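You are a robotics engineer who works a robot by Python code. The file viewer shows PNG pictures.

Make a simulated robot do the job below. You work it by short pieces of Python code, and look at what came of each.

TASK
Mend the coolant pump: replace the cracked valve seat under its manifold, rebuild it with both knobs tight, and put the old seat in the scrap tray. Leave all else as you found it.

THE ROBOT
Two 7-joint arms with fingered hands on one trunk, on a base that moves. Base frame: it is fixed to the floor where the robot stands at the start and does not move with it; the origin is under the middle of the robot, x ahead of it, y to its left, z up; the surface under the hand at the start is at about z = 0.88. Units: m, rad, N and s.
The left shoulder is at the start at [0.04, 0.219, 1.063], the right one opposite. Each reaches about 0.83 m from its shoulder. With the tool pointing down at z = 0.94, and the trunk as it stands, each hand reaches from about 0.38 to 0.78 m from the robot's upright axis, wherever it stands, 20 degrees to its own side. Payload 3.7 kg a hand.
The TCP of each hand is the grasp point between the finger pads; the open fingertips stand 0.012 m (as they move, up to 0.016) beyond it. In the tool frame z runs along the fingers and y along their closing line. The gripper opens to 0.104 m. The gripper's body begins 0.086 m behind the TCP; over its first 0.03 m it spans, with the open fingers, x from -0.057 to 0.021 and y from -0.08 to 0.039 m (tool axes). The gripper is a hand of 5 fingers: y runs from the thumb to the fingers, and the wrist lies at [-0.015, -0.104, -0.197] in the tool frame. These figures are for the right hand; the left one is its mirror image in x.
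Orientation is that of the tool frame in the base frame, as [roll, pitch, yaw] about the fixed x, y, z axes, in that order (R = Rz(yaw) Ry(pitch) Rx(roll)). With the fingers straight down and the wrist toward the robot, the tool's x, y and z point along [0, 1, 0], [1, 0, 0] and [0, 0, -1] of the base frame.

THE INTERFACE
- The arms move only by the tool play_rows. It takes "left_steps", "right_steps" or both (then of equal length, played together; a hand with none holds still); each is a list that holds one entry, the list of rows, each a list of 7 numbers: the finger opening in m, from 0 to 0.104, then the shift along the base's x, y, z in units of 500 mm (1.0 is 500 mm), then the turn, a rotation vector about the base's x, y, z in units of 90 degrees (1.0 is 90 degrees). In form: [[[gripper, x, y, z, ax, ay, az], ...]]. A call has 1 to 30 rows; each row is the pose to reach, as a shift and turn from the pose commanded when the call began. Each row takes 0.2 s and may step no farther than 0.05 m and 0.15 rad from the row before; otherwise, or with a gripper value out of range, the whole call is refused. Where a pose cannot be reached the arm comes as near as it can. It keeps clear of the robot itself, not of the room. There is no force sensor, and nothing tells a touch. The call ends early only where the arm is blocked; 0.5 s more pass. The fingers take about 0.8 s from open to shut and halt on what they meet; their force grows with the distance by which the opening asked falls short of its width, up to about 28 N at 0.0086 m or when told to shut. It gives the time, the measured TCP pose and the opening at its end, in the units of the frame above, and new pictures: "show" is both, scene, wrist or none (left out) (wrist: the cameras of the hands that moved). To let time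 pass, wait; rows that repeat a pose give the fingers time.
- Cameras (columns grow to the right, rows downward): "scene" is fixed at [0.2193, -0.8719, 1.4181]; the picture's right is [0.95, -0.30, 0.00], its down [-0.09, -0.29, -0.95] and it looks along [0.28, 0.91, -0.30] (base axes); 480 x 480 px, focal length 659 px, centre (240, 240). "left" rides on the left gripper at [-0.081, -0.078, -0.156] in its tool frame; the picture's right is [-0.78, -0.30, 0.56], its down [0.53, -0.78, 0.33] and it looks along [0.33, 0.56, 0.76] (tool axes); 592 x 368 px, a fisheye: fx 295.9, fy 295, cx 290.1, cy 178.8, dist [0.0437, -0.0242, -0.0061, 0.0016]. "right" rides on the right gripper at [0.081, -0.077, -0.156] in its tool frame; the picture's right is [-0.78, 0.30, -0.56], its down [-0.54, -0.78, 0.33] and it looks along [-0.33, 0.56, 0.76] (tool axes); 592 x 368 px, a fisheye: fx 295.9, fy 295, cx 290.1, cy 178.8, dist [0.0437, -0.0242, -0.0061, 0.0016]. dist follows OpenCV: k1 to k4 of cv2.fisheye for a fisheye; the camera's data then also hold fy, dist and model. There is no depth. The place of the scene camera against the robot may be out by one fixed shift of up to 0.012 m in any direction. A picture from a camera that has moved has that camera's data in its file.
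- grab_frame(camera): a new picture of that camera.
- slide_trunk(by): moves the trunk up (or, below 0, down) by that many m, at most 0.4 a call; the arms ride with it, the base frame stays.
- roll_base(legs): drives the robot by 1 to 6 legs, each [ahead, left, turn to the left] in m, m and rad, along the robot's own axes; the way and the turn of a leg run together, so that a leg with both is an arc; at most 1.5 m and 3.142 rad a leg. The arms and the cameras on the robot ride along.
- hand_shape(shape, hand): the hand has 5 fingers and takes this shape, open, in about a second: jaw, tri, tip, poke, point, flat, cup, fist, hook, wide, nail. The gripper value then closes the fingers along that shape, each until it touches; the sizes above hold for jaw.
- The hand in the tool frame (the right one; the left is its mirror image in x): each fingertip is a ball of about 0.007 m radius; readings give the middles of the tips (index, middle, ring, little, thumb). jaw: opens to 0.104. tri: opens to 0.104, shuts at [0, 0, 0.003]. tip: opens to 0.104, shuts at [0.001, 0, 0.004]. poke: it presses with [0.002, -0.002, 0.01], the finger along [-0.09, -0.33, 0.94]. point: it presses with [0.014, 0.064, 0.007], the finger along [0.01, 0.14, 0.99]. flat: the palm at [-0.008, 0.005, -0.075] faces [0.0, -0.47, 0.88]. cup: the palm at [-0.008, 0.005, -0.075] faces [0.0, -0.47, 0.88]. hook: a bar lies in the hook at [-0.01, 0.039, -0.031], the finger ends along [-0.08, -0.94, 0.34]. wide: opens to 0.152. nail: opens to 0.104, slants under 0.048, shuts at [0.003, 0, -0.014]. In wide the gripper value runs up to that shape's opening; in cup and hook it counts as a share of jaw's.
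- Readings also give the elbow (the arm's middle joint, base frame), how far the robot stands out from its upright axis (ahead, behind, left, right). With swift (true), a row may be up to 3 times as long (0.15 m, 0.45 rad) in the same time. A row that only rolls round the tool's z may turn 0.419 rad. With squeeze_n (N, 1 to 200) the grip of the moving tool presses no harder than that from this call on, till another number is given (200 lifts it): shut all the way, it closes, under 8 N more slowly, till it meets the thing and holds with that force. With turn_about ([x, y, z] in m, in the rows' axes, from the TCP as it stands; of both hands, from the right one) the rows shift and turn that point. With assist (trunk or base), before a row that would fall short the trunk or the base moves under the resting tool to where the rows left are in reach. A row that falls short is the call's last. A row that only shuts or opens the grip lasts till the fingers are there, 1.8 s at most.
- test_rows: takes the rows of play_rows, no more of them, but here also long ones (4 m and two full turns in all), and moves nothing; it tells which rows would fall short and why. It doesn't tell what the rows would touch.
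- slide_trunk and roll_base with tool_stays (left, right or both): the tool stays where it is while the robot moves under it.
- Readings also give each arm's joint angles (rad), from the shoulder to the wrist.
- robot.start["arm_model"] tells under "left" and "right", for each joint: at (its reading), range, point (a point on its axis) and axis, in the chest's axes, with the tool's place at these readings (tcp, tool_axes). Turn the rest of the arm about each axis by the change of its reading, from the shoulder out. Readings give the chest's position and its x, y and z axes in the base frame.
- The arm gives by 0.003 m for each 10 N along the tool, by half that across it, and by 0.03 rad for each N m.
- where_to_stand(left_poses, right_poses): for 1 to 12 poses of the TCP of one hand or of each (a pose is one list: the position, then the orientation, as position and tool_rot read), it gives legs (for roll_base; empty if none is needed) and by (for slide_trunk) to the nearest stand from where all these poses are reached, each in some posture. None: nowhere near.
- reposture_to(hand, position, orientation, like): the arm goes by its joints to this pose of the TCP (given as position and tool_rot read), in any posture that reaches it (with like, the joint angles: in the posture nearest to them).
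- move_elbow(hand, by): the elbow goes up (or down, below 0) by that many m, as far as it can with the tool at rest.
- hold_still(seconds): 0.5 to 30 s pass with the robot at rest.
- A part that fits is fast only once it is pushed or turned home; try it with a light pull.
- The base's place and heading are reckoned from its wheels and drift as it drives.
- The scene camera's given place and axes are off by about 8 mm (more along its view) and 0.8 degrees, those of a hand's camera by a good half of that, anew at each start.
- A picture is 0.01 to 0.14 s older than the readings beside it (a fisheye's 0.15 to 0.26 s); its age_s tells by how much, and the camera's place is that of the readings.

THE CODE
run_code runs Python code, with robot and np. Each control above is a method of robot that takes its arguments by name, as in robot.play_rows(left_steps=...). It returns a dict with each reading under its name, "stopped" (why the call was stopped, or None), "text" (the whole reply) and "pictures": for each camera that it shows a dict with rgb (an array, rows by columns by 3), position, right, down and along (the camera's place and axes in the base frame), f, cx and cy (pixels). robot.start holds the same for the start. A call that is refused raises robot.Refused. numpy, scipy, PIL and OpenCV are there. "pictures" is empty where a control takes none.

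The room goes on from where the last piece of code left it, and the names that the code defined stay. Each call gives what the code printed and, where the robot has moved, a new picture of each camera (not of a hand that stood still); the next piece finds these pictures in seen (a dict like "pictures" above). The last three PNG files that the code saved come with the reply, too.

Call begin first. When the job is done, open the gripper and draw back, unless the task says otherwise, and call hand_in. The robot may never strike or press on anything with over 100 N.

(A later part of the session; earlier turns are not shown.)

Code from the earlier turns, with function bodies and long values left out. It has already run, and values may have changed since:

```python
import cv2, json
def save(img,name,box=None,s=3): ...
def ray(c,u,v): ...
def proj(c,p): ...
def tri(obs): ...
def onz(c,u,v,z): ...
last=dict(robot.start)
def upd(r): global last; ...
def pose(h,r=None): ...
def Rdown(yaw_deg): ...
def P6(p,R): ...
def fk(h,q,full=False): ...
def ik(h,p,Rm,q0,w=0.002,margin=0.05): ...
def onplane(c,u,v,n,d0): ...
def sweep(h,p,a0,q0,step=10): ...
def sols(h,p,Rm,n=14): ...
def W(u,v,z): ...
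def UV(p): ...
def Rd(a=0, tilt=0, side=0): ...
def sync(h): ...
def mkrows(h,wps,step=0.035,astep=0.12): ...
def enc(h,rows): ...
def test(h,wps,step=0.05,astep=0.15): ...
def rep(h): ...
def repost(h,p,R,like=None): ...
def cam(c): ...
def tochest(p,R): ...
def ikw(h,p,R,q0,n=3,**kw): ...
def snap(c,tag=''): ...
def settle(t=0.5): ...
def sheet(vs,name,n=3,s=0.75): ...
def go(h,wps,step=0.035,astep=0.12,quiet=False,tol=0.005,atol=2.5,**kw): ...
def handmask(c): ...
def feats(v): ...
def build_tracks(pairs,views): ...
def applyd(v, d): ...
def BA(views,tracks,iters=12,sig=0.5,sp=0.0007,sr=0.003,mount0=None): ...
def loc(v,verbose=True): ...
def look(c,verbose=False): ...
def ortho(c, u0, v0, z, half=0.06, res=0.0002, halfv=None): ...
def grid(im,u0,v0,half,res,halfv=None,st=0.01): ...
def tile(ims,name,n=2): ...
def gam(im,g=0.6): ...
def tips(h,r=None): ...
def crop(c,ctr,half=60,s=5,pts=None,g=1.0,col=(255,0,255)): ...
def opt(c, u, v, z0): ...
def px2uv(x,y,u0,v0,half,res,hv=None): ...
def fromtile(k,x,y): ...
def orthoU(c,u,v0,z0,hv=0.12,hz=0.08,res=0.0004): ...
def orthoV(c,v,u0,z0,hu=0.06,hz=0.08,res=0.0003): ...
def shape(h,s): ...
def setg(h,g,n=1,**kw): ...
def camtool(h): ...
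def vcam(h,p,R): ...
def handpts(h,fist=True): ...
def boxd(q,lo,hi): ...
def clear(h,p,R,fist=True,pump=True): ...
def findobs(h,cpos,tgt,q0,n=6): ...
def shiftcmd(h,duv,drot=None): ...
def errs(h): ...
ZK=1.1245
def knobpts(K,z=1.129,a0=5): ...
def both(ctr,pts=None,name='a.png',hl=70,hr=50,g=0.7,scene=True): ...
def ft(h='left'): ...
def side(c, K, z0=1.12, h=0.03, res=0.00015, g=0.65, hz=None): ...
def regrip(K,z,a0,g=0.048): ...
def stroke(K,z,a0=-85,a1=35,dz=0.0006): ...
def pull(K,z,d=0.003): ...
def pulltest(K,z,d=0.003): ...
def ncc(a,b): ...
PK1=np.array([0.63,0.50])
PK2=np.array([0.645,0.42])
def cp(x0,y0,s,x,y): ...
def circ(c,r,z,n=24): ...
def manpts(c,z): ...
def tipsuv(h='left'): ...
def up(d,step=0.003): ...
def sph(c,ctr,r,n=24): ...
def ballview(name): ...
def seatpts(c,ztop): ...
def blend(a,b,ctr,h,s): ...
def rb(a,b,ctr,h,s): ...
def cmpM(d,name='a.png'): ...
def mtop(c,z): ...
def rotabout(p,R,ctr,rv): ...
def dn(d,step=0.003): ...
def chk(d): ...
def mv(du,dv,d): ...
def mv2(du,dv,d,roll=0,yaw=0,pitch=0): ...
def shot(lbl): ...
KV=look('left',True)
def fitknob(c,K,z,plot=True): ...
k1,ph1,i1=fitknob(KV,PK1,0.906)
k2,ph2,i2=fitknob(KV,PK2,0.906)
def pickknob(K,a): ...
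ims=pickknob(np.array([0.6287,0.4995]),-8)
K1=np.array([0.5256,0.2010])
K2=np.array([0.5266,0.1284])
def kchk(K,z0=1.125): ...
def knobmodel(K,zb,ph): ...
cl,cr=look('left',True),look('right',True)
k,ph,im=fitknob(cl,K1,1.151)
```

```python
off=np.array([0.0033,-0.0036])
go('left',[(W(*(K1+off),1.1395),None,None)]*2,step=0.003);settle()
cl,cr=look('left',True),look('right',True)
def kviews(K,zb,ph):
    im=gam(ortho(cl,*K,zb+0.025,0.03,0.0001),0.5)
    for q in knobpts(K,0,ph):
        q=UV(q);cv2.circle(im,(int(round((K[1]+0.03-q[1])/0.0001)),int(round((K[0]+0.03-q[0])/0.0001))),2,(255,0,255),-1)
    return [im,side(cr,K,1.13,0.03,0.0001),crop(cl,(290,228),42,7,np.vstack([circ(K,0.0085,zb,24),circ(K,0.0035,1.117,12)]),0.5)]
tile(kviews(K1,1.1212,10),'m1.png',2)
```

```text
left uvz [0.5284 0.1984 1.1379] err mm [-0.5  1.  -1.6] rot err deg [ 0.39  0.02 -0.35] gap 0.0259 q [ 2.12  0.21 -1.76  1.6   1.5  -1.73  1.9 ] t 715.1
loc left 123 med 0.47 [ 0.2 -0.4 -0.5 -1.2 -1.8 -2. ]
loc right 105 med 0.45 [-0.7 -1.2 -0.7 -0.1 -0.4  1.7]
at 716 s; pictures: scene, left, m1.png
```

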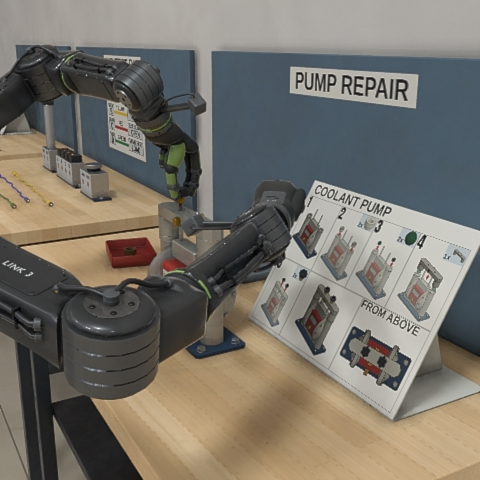

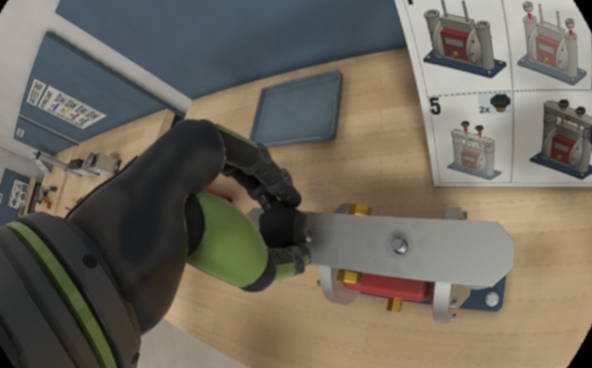

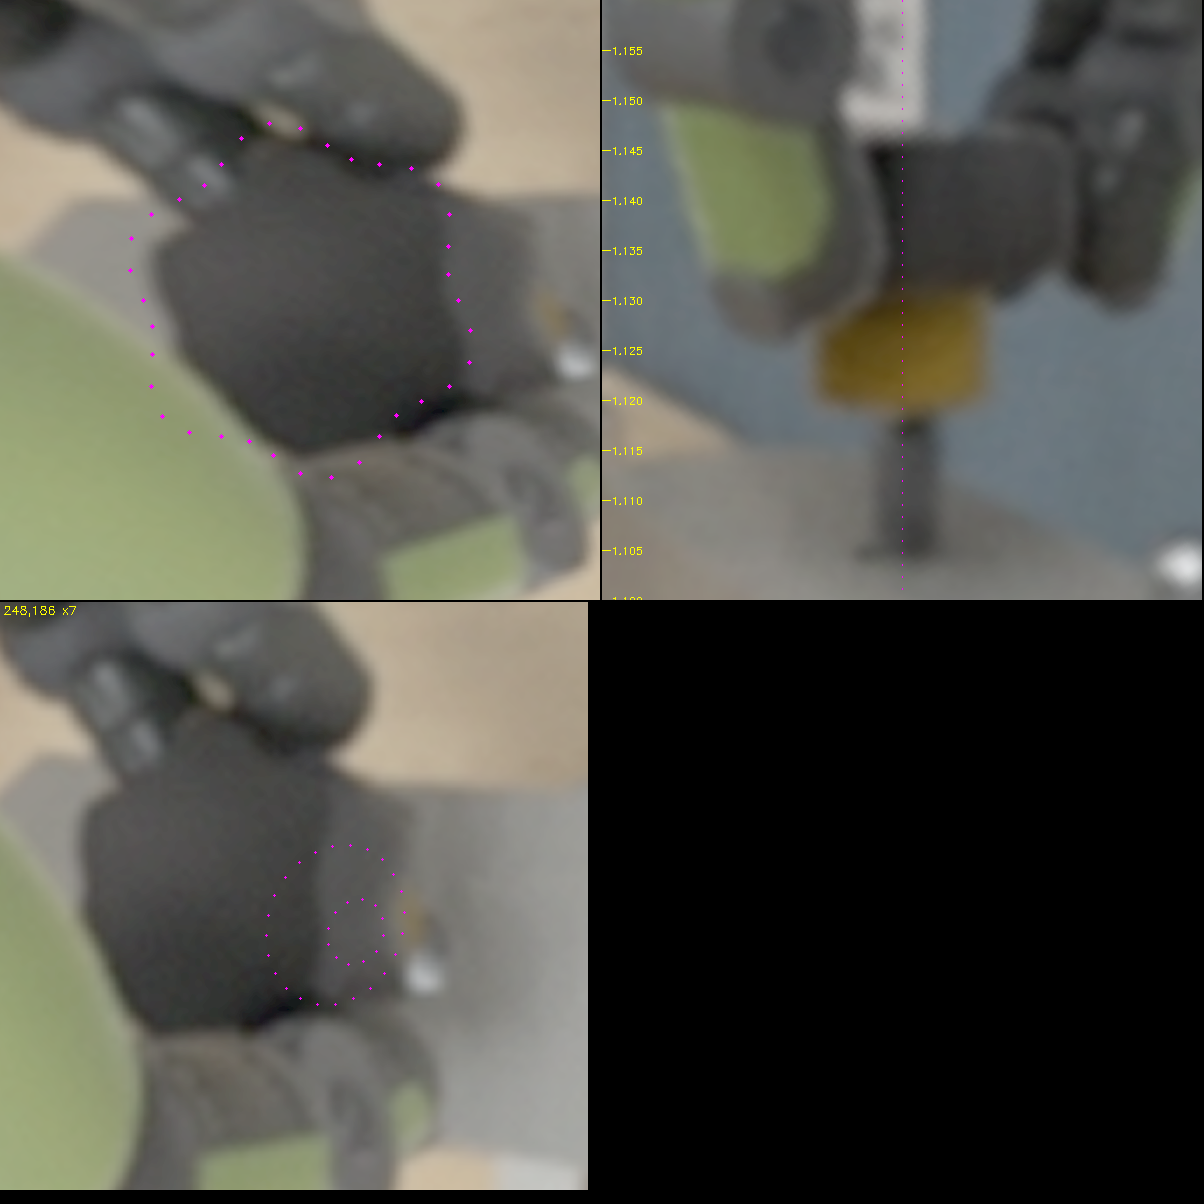

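```python
off=off+np.array([0.0011,0.0013]);ims=[]
for z in (1.1395,1.136,1.133,1.130,1.128):
    ok=go('left',[(W(*(K1+off),z),None,None)]*2,step=0.002);settle();ims.append(side(look('right'),K1,1.125,0.025,0.00015))
    if not ok or errs('left')[2]>1.5: break
cl=look('left');ims.append(crop(cl,(290,228),42,4,None,0.5))
tile(ims,'m1.png',3)
```

```text
left uvz [0.5291 0.1999 1.1393] err mm [-0.9  1.2 -0.2] rot err deg [ 0.31 -0.06 -0.35] gap 0.0257 q [ 2.12  0.21 -1.76  1.6   1.5  -1.73  1.9 ] t 716.1
left uvz [0.5284 0.1988 1.1363] err mm [-1.6  0.1  0.3] rot err deg [ 0.39  0.02 -0.35] gap 0.0257 q [ 2.12  0.21 -1.76  1.6   1.49 -1.73  1.9 ] t 717.4
left uvz [0.5287 0.1981 1.1338] err mm [-1.3 -0.6  0.8] rot err deg [ 0.39  0.02 -0.35] gap 0.0257 q [ 2.11  0.21 -1.76  1.61  1.49 -1.73  1.91] t 718.6
left uvz [0.529  0.198  1.1302] err mm [-1.  -0.7  0.2] rot err deg [ 0.39  0.02 -0.35] gap 0.0257 q [ 2.11  0.21 -1.76  1.61  1.48 -1.72  1.91] t 719.8
left uvz [0.5308 0.199  1.1276] err mm [ 0.8  0.3 -0.4] rot err deg [ 0.39  0.02 -0.35] gap 0.0257 q [ 2.1   0.21 -1.77  1.61  1.48 -1.72  1.92] t 721.0
at 722 s; pictures: scene, left, m1.png
```

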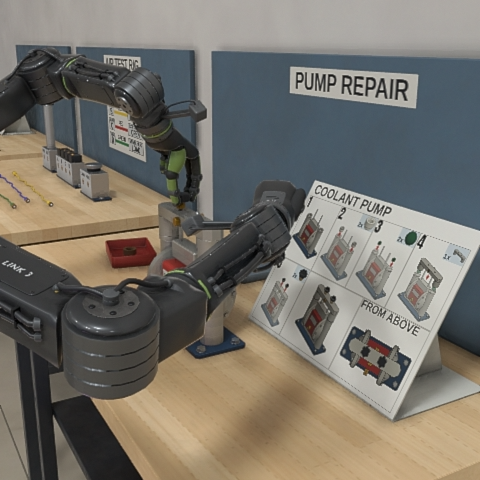

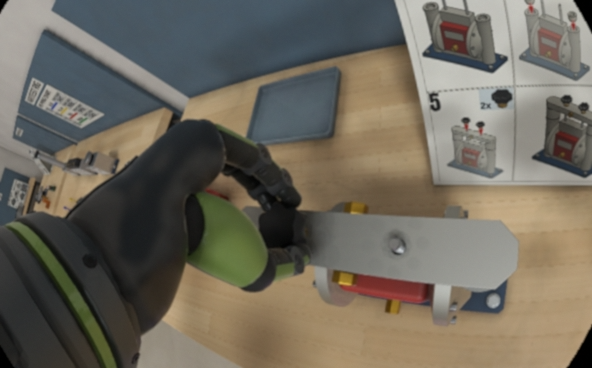

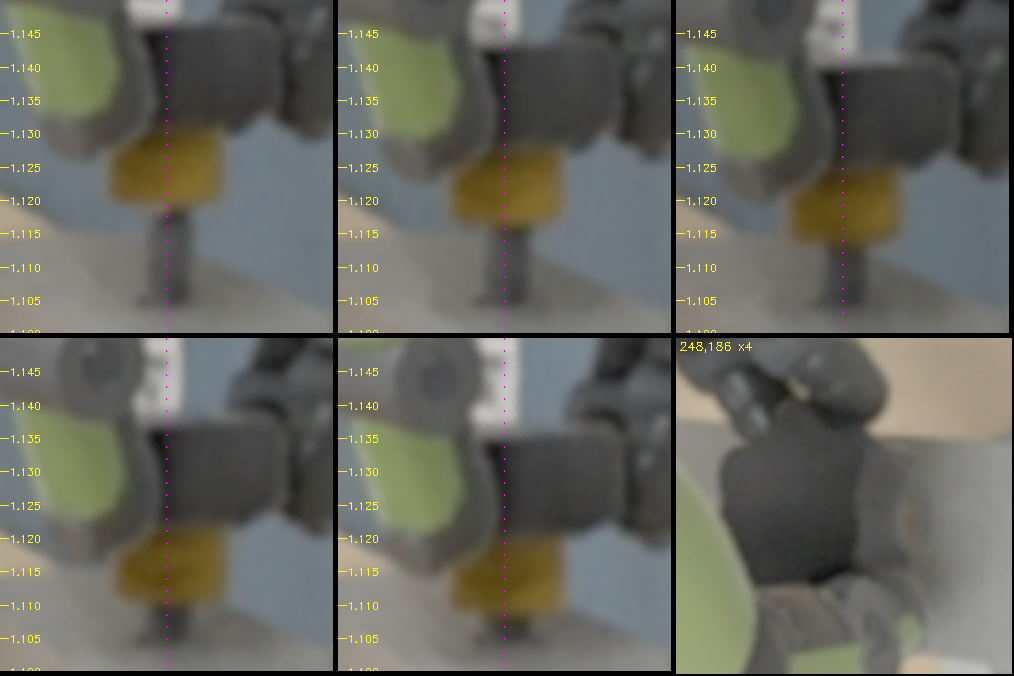

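```python
def arc(K,off,z0,z1,a0,a1,st=6,**kw):
    n=int(np.ceil(abs(a1-a0)/st));wp=[]
    for i in range(1,n+1):
        da=np.radians((a1-a0)*i/n);o=np.array([off[0]*np.cos(da)-off[1]*np.sin(da),off[0]*np.sin(da)+off[1]*np.cos(da)])
        wp.append((W(*(K+o),z0+(z1-z0)*i/n),Rd(a0+(a1-a0)*i/n),None))
    return go('left',wp,astep=0.14,atol=8,**kw),o
go('left',[(W(*(K1+off),1.126),None,None)]*2);ims=[side(look('right'),K1,1.125,0.025,0.00015)]
ok,o=arc(K1,off,1.126,1.1256,35,-85);print(ft());settle()
ims.append(side(look('right'),K1,1.125,0.025,0.00015))
z0=pose('left')[0][2];go('left',[(W(*(K1+o),1.130),None,None)]*2,step=0.002);print('rise',pose('left')[0][2]-z0);settle()
ims.append(side(look('right'),K1,1.125,0.025,0.00015))
go('left',[(W(*(K1+o),1.127),None,None)]*2)
tile(ims,'m1.png',3)
```

```text
left uvz [0.5307 0.1988 1.1271] err mm [0.7 0.1 1.1] rot err deg [ 0.27 -0.02 -0.12] gap 0.0268 q [ 2.1   0.21 -1.77  1.61  1.48 -1.72  1.92] t 722.2
left uvz [0.5208 0.2011 1.1271] err mm [-0.6  2.7  1.5] rot err deg [-0.05 -0.37  0.19] gap 0.0264 q [ 1.77  0.53 -1.41  1.48  2.02 -1.27 -0.5 ] t 726.6
[[-7.5, 15.6, 2.8], [9.1, 20.5, 3.2], [0.3, -20.8, 3.3]]
left uvz [0.522  0.2014 1.1263] err mm [ 0.5  3.  -3.7] rot err deg [ 0.03 -0.17  0.07] gap 0.0256 q [ 1.77  0.53 -1.4   1.47  2.03 -1.28 -0.51] t 727.9
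rise -0.0008999999999999009
left uvz [0.5218 0.2013 1.1259] err mm [ 0.4  2.9 -1.1] rot err deg [-0.01 -0.3   0.07] gap 0.0256 q [ 1.77  0.53 -1.4   1.47  2.02 -1.28 -0.51] t 728.9
at 729 s; pictures: scene, left, m1.png
```

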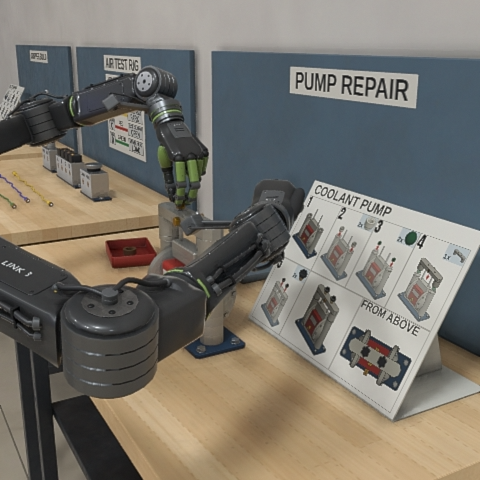

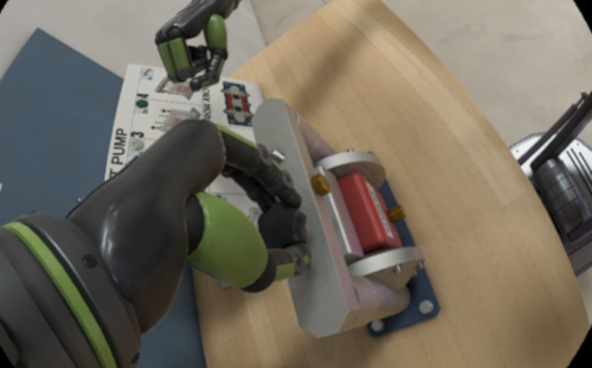

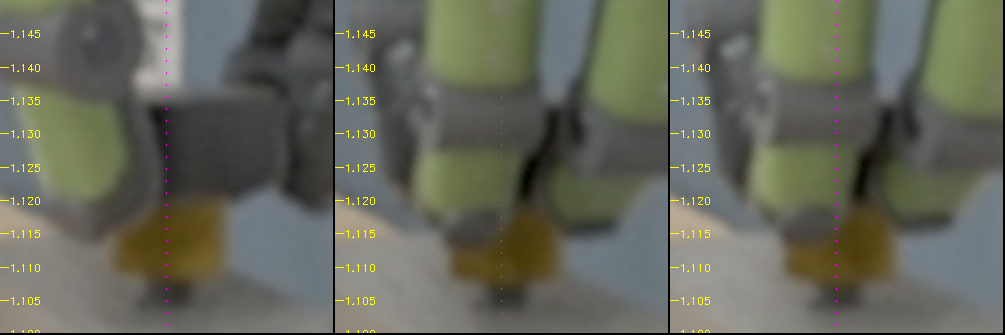

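```python
def tstroke(K,z,ztop,a_nom=35,da=-120,show=None,sq=15):
    setg('left',0.048,2)
    go('left',[(W(*K,z),Rd(a_nom),None)],astep=0.14,quiet=True);settle()
    c=look('left');k,ph,im=fitknob(c,K,ztop)
    a=a_nom+((ph+30-a_nom+30)%60-30)
    go('left',[(W(*K,z),Rd(a),None)],astep=0.14,quiet=True)
    cr=look('right')
    if show is not None: show.append(im);show.append(side(cr,K,1.12,0.0225,0.00015))
    g=setg('left',0.0,2,squeeze_n=sq)
    ok=go('left',[(W(*K,z+0.0004*da/120),Rd(a+da),None)],astep=0.11,atol=8,quiet=True)
    print('phase %.1f off'%ph,((k-K)*1000).round(1),'a %.1f'%a,'gap',g,last['left_finger_gap'],errs('left').round(1),ft())
    return ok,a
KA=np.array([0.5258,0.2012])
zk=ZK+0.004;n1=1;ims=[]
for i in range(4):
    ok,a=tstroke(KA,zk,zk+0.0045,show=ims);zk-=0.0004;n1+=1
    if not ok: break
tile(ims[0::2]+ims[1::2],'m1.png',4)
```

```text
phase 13.4 off [1.3 1.3] a 43.4 gap 0.028 0.0268 [-0.2  1.6 -0.2 -0.2 -0.4  0.3] [[-8.6, 22.3, 3.9], [10.1, 21.2, 4.1], [-0.4, -20.3, 3.8]]
phase 15.8 off [0.7 1.5] a 45.8 gap 0.0284 0.0262 [-0.2  2.2 -1.2 -0.1 -0.2 -0.2] [[-8.1, 21.9, 3.9], [9.0, 21.6, 4.4], [0.9, -20.6, 2.5]]
phase 15.6 off [0.9 0.7] a 45.6 gap 0.0282 0.0269 [ 0.6  2.8 -0.9 -0.2 -0.2 -0.2] [[-8.5, 20.6, 4.1], [8.7, 21.7, 3.2], [-1.0, -20.1, 3.2]]
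phase 15.5 off [1.1 1.2] a 45.5 gap 0.029 0.0276 [-1.1  3.1 -0.6 -0.  -0.4  0.1] [[-9.3, 21.8, 3.4], [9.0, 21.1, 2.5], [-0.2, -19.4, 3.0]]
at 780 s; pictures: scene, left, m1.png
```

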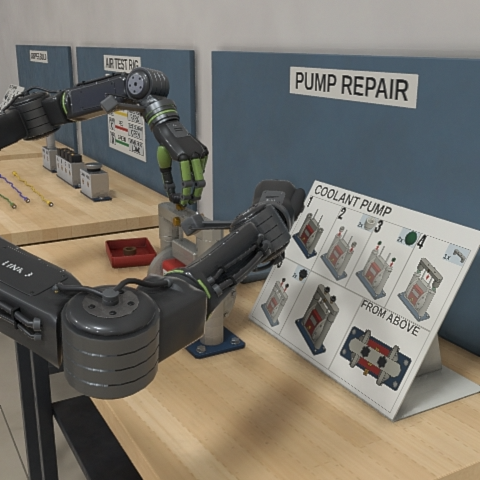

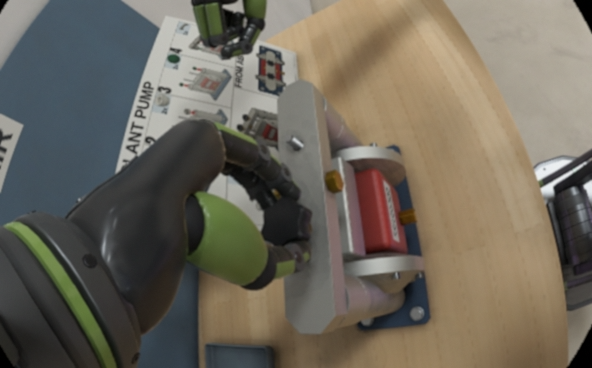

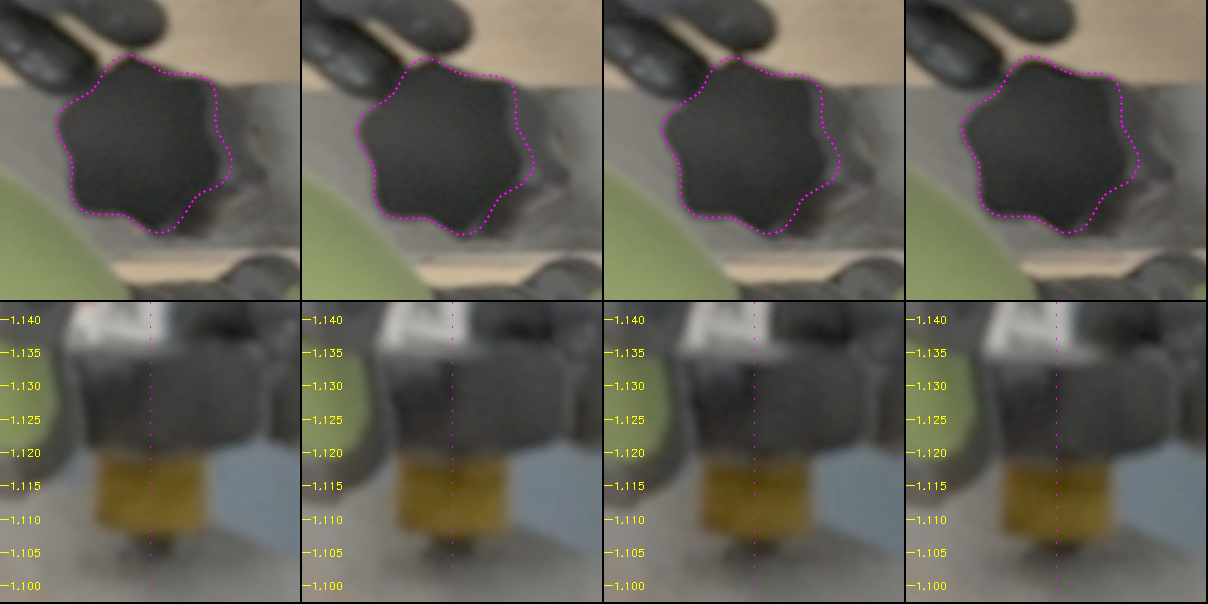

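```python
ims=[]
for i in range(5):
    ok,a=tstroke(KA,zk,zk+0.0045,show=ims);zk-=0.0004;n1+=1
    if not ok or abs(errs('left')[5])>0.9: break
print(n1,zk);tile(ims[0::2]+ims[1::2],'m1.png',len(ims)//2)
```

```text
phase 18.7 off [0.8 0.8] a 48.7 gap 0.0276 0.0271 [ 1.4  2.6 -0.8 -0.1 -0.5 -0.1] [[-8.3, 21.6, 3.8], [8.5, 21.3, 2.9], [-1.6, -21.0, 3.6]]
phase 20.8 off [0.4 0.6] a 50.8 gap 0.0278 0.0267 [-0.2  2.8  0.5 -0.  -0.2  0.1] [[-9.0, 22.0, 4.9], [9.6, 21.8, 2.4], [0.3, -19.8, 3.3]]
phase 21.9 off [0.8 0.5] a 51.9 gap 0.0294 0.028 [-0.1  2.9 -1.1  0.  -0.4  0.1] [[-9.7, 22.1, 2.4], [8.5, 22.2, 2.5], [0.0, -20.6, 3.5]]
phase 22.6 off [0.4 0.9] a 52.6 gap 0.0289 0.0289 [-1.   2.7  0.2  0.1 -0.3  0.4] [[-7.7, 22.1, 4.0], [9.1, 21.6, 2.8], [0.0, -20.5, 3.5]]
phase 23.4 off [0.5 0.8] a 53.4 gap 0.0282 0.0286 [ 0.6  2.5 -1.1 -0.3 -0.1 -0.1] [[-8.4, 22.1, 3.6], [8.4, 22.6, 3.7], [-0.2, -20.3, 2.9]]
10 1.1249000000000005
at 844 s; pictures: scene, left, m1.png
```

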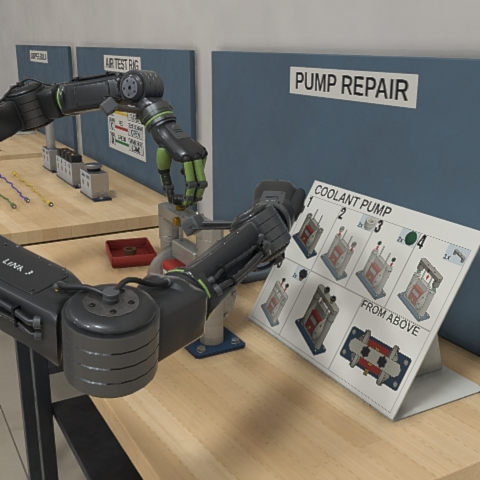

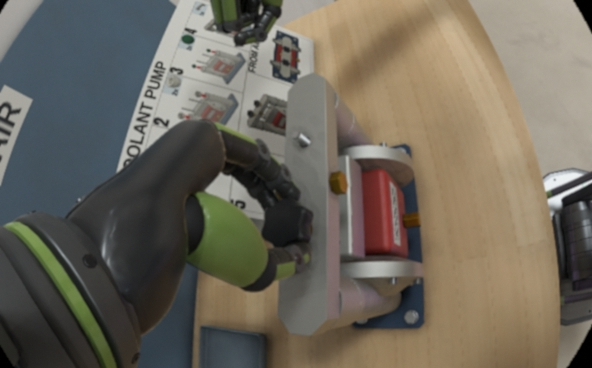

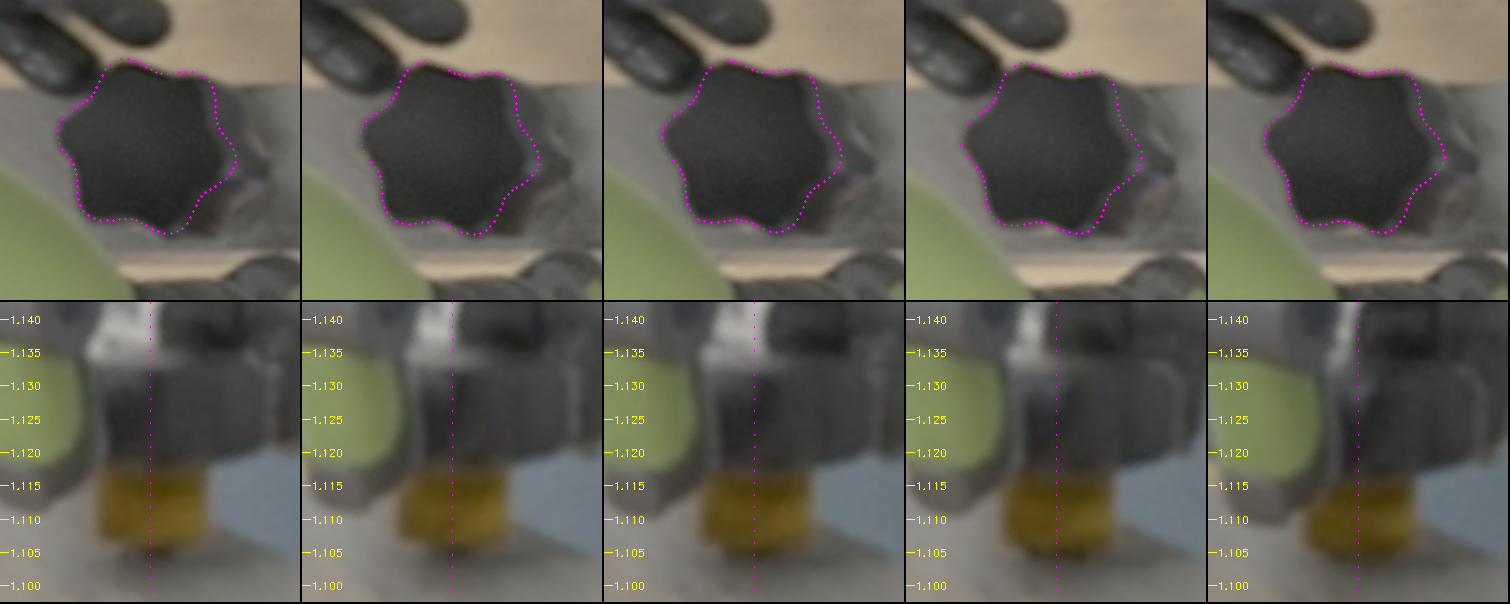

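```python
setg('left',0.048,2)
go('left',[(W(*KA,1.19),None,None),(W(0.56,0.38,1.2),Rd(-20),None),(W(0.64,0.44,1.12),Rd(5),None)],step=0.03)
print(min(clear('left',W(0.642,0.421,z),Rd(9),False) for z in (1.1,1.05,1.0,0.95)))
ims=pickknob(np.array([0.6425,0.4212]),9)
go('left',[(W(0.63,0.44,1.12),Rd(5),None),(W(0.56,0.38,1.2),Rd(15),None),(W(*K2,1.2),Rd(35),None)]);go('left',[(W(*K2,1.143),None,None)],step=0.01);settle()
cl,cr=look('left',True),look('right',True)
tile(kviews(K2,1.1235,5)+[ims[2]],'m1.png',2)
```

```text
left uvz [0.6386 0.4394 1.1175] err mm [-1.4 -0.6 -2.5] rot err deg [ 0.31 -0.24 -0.03] gap 0.0482 q [ 2.06  0.81 -1.89  1.48  1.44 -1.16  0.8 ] t 849.3
0.0207212620987737
left uvz [0.6428 0.4219 0.9488] err mm [ 0.3  0.7 -1.2] rot err deg [ 0.18 -0.15 -0.08] gap 0.0482 q [ 1.79  0.77 -2.02  1.55  1.12 -0.93  1.17] t 850.9
left uvz [0.6434 0.4213 0.9008] err mm [ 0.9  0.1 -0.5] rot err deg [ 0.18 -0.15 -0.08] gap 0.0482 q [ 1.72  0.74 -2.07  1.52  1.04 -0.86  1.25] t 852.6
knob-tcp [-2.4841  0.475 ] 37.885714073596304 [0.6431 0.421  0.901 ]
0.027 [[-8.8, 19.0, 4.0], [8.5, 19.8, 3.9], [-0.4, -21.7, 2.8]]
left uvz [0.6429 0.421  0.9699] err mm [ 0.4 -0.2 -0.1] rot err deg [ 0.22 -0.26 -0.08] gap 0.027 q [ 1.86  0.76 -2.04  1.56  1.18 -0.95  1.14] t 857.2
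[[-8.8, 19.0, 4.0], [8.5, 19.8, 3.9], [-0.4, -21.7, 2.8]]
left uvz [0.527  0.1252 1.1992] err mm [ 0.4 -3.2 -0.8] rot err deg [-0.07  0.31  0.05] gap 0.027 q [ 2.27 -0.05 -1.79  1.25  1.68 -1.74  1.78] t 861.6
left uvz [0.526  0.1276 1.1435] err mm [-0.6 -0.8  0.5] rot err deg [0.01 0.23 0.05] gap 0.0266 q [ 2.18 -0.02 -1.8   1.38  1.61 -1.7   1.9 ] t 863.9
loc left 101 med 0.5 [-0.1 -0.4  0.9 -0.6 -1.2  2.2]
loc right 109 med 0.48 [-0.2 -2.3  0.2  0.4 -1.1  0.9]
at 864 s; pictures: scene, left, m1.png
```

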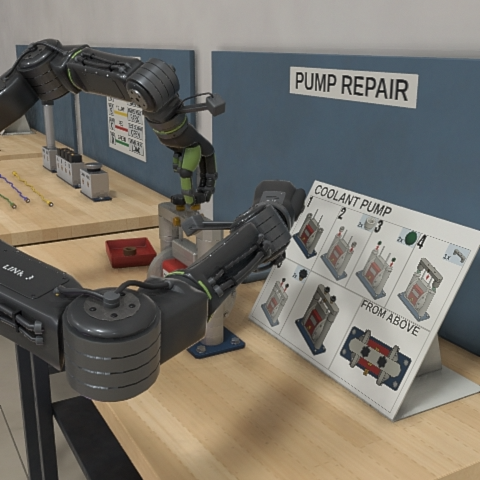

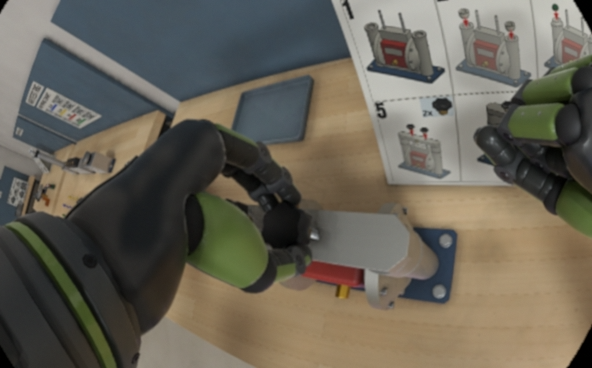

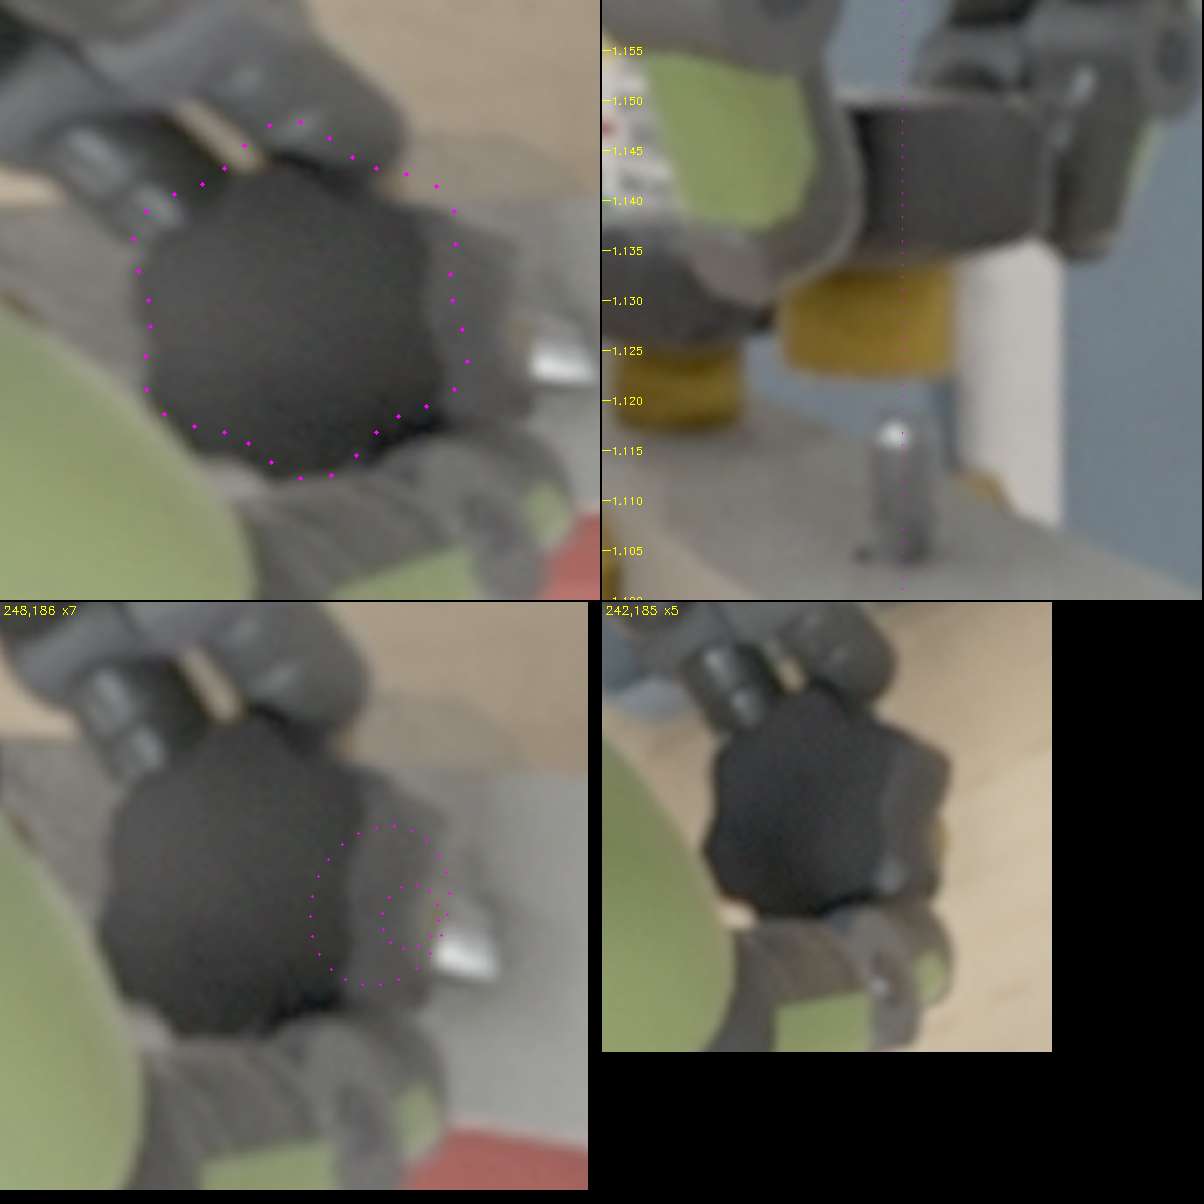

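```python
off=np.array([0.0036,-0.001])
go('left',[(W(*(K2+off),1.1395),None,None)]*2,step=0.003);settle()
cl,cr=look('left',True),look('right',True)
tile(kviews(K2,1.120,5),'m1.png',2)
```

```text
left uvz [0.5309 0.1272 1.1378] err mm [ 0.7 -0.2 -1.7] rot err deg [-0.07  0.31  0.05] gap 0.0262 q [ 2.17 -0.02 -1.81  1.37  1.6  -1.69  1.89] t 865.2
loc left 94 med 0.56 [-0.6  0.6 -0.6 -1.2 -2.   1. ]
loc right 106 med 0.48 [-0.7 -2.   0.5  1.1 -0.3  0.5]
at 866 s; pictures: scene, left, m1.png
```

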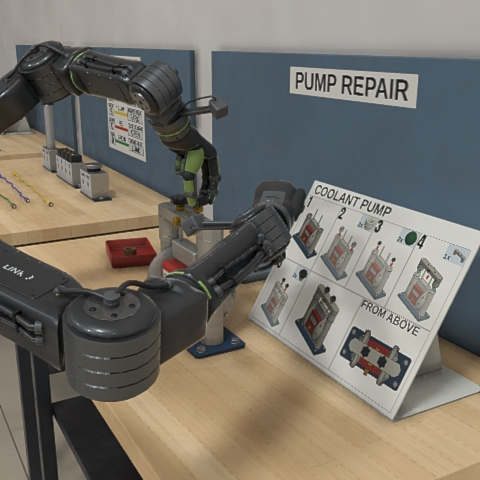

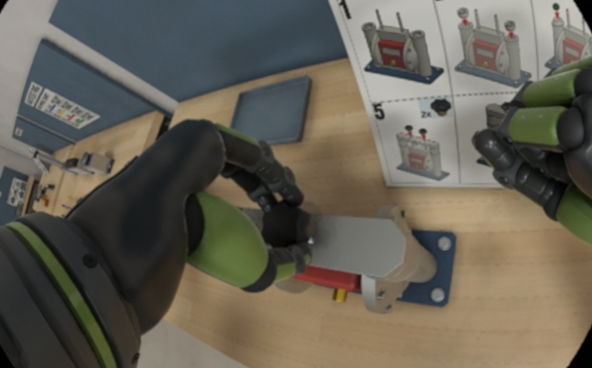

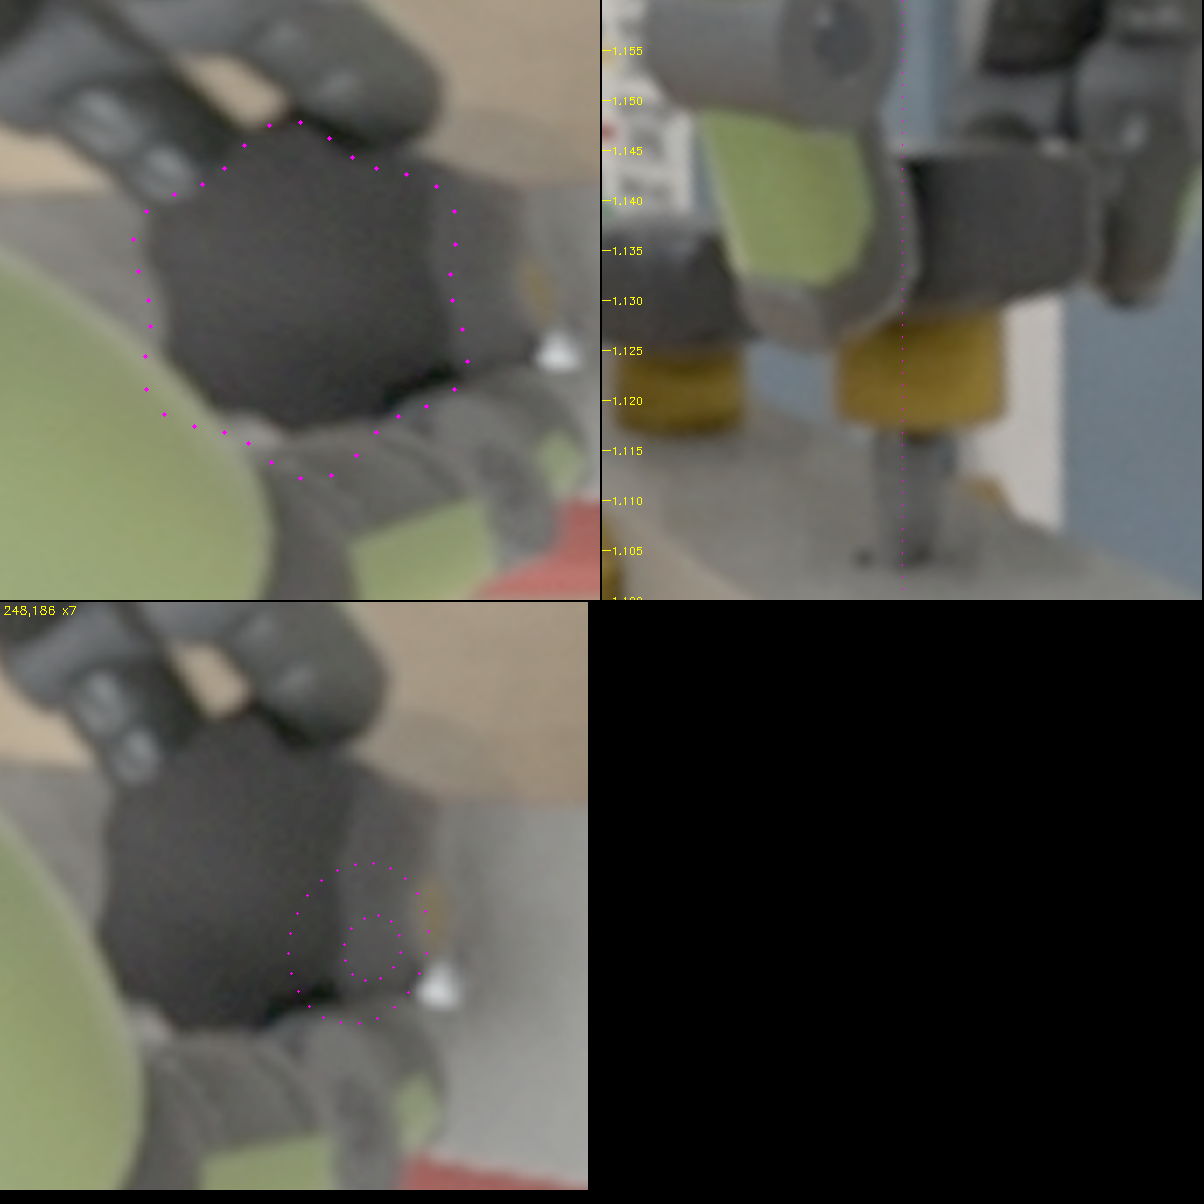

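```python
off=off+np.array([-0.0010,0.0010]);ims=[]
for z in (1.1395,1.137,1.134,1.131,1.129):
    ok=go('left',[(W(*(K2+off),z),None,None)]*2,step=0.002);settle();ims.append(side(look('right'),K2,1.125,0.025,0.00015))
    if not ok or errs('left')[2]>1.5: break
cl=look('left');ims.append(crop(cl,(290,228),42,4,None,0.5))
tile(ims,'m1.png',3)
```

```text
left uvz [0.5297 0.1283 1.1375] err mm [ 0.5 -0.1 -2. ] rot err deg [ 0.05  0.19 -0.07] gap 0.0261 q [ 2.17 -0.02 -1.81  1.38  1.6  -1.69  1.9 ] t 866.2
left uvz [0.5281 0.1289 1.138 ] err mm [-1.1  0.5  1. ] rot err deg [-0.03  0.19 -0.01] gap 0.0257 q [ 2.17 -0.02 -1.81  1.38  1.6  -1.69  1.9 ] t 867.4
left uvz [0.5287 0.1288 1.1343] err mm [-0.5  0.4  0.3] rot err deg [-0.11  0.26 -0.01] gap 0.0245 q [ 2.16 -0.02 -1.81  1.39  1.59 -1.69  1.91] t 868.9
left uvz [0.5294 0.126  1.1304] err mm [ 0.2 -2.4 -0.6] rot err deg [-0.06 -0.02 -0.12] gap 0.0246 q [ 2.15 -0.02 -1.81  1.4   1.59 -1.68  1.92] t 870.5
left uvz [0.529  0.1262 1.13  ] err mm [-0.2 -2.2  1. ] rot err deg [-0.06 -0.02 -0.18] gap 0.0252 q [ 2.15 -0.02 -1.81  1.4   1.58 -1.68  1.92] t 871.4
at 872 s; pictures: scene, left, m1.png
```

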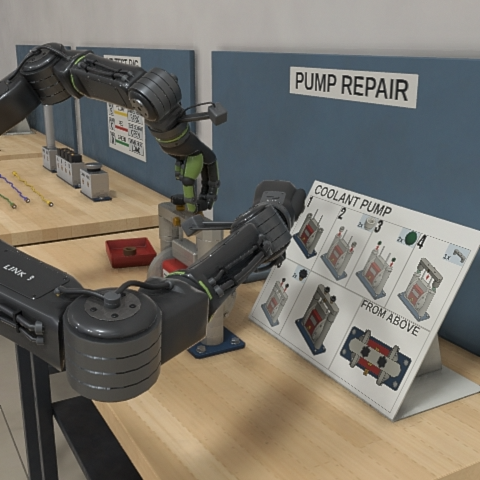

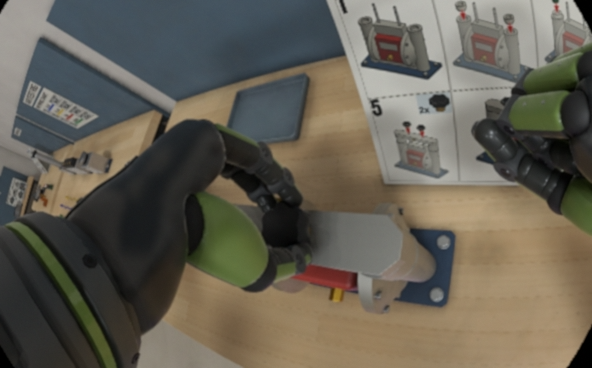

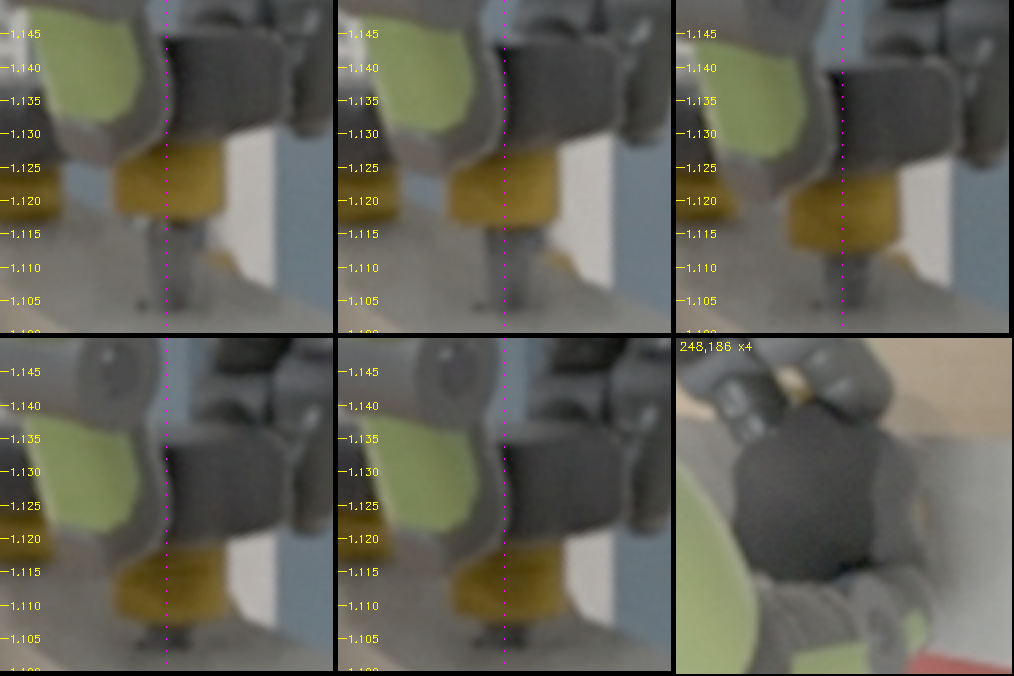

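```python
o0=np.array([0.0018,-0.0008]);ims=[]
go('left',[(W(*(K2+o0),1.1282),None,None)]*2)
ok,o=arc(K2,o0,1.1282,1.1278,35,-85);print(ft());settle()
ims.append(side(look('right'),K2,1.125,0.025,0.00015))
z0=pose('left')[0][2];go('left',[(W(*(K2+o),1.1325),None,None)]*2,step=0.002);print('rise',pose('left')[0][2]-z0);settle()
ims.append(side(look('right'),K2,1.125,0.025,0.00015))
go('left',[(W(*(K2+o),1.129),None,None)]*2)
tile(ims,'m1.png',2)
```

```text
left uvz [0.5291 0.1261 1.1299] err mm [ 0.7 -1.5  1.7] rot err deg [-0.1  -0.06 -0.18] gap 0.0254 q [ 2.15 -0.02 -1.81  1.4   1.58 -1.68  1.92] t 872.4
left uvz [0.5232 0.1272 1.129 ] err mm [-1.8 -0.   1.2] rot err deg [-0.32 -0.03 -0.21] gap 0.0249 q [ 1.78  0.34 -1.4   1.35  1.99 -1.24 -0.44] t 876.8
[[-9.1, 17.4, 4.0], [7.7, 18.7, 4.0], [0.8, -20.5, 3.2]]
left uvz [0.5234 0.1289 1.1295] err mm [-1.6  1.7 -3. ] rot err deg [-0.1   0.21 -0.16] gap 0.0249 q [ 1.78  0.33 -1.4   1.35  1.99 -1.25 -0.44] t 878.2
rise 0.0004999999999999449
left uvz [0.5233 0.1288 1.129 ] err mm [-1.7  1.6  0. ] rot err deg [-0.16  0.01 -0.16] gap 0.0247 q [ 1.78  0.33 -1.4   1.35  1.99 -1.25 -0.44] t 879.1
at 879 s; pictures: scene, left, m1.png
```

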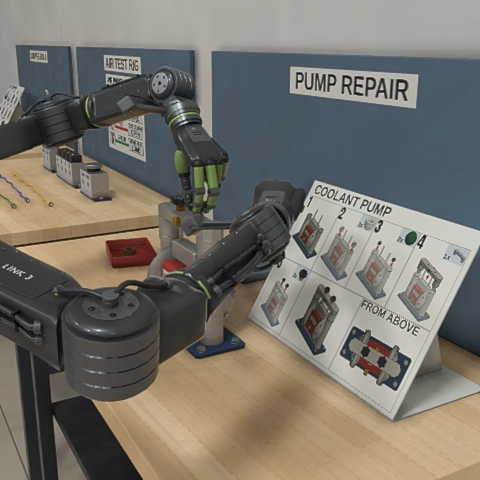

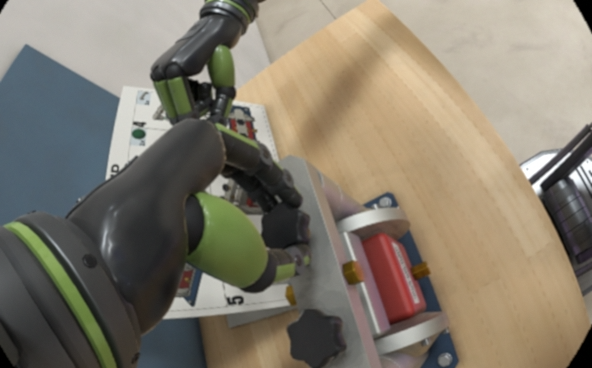

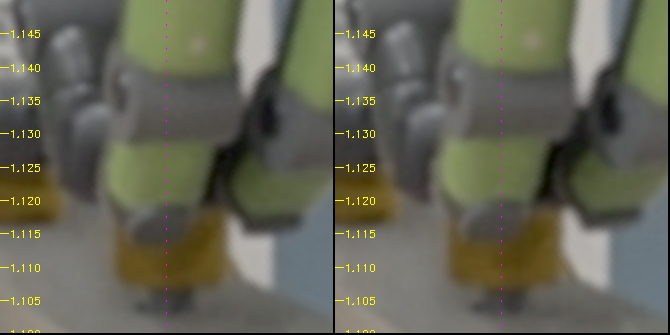

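```python
KB=np.array([0.5264,0.1285])
zk=ZK+0.004;n2=1;ims=[]
for i in range(9):
    ok,a=tstroke(KB,zk,zk+0.0045,show=ims);zk-=0.0004;n2+=1
    if not ok or abs(errs('left')[5])>0.9: break
print(n2,zk);tile(ims[0::4]+ims[1::4],'m1.png',len(ims[0::4]))
```

```text
phase 10.8 off [0.3 0.3] a 40.8 gap 0.0269 0.0267 [ 1.4 -0.7  0.1 -0.  -0.3  0.1] [[-9.8, 19.8, 3.7], [9.4, 20.3, 4.5], [-0.9, -21.1, 2.5]]
phase 11.5 off [0.9 0.7] a 41.5 gap 0.0262 0.0253 [ 1.1 -0.1 -1.1 -0.2 -0.4  0.2] [[-9.2, 18.8, 5.4], [9.1, 20.3, 4.5], [-0.2, -21.6, 2.7]]
phase 11.3 off [0.5 0.4] a 41.3 gap 0.0292 0.0282 [ 1.6  1.7 -0.9 -0.2 -0.4 -0.2] [[-8.5, 21.8, 3.7], [8.4, 20.9, 3.3], [-0.4, -19.5, 3.7]]
phase 12.9 off [ 0.5 -0. ] a 42.9 gap 0.028 0.0272 [-0.2  1.2 -1.3 -0.2 -0.4  0.1] [[-7.9, 22.7, 3.9], [8.9, 22.0, 4.7], [-0.1, -20.1, 3.1]]
phase 11.2 off [0.9 1. ] a 41.2 gap 0.0272 0.0265 [ 0.1  0.4 -1.9 -0.  -0.1 -0. ] [[-8.9, 20.5, 3.5], [9.3, 21.2, 3.3], [0.2, -19.9, 3.0]]
phase 13.5 off [0.7 0. ] a 43.5 gap 0.0264 0.0265 [ 1.4 -0.8 -2.3 -0.6 -0.5  0.1] [[-9.7, 21.1, 2.9], [9.4, 20.8, 4.4], [-1.6, -21.3, 3.4]]
phase 15.0 off [0.9 0.3] a 45.0 gap 0.0273 0.0272 [ 1.   0.5 -0.9 -0.  -0.3 -0. ] [[-9.1, 20.9, 3.6], [8.5, 20.5, 4.0], [-0.3, -21.1, 3.5]]
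phase 14.2 off [0.7 0.8] a 44.2 gap 0.026 0.0256 [ 1.4  0.9 -0.8 -0.3 -0.3  0.1] [[-8.7, 19.9, 4.3], [7.7, 19.8, 4.0], [0.0, -21.3, 4.0]]
phase 14.7 off [ 0.6 -0.3] a 44.7 gap 0.0263 0.0263 [ 1.1  1.  -0.4 -0.4 -0.3 -0.1] [[-8.2, 21.6, 3.7], [9.5, 20.5, 3.6], [-0.6, -20.7, 3.4]]
10 1.1249000000000005
at 991 s; pictures: scene, left, m1.png
```

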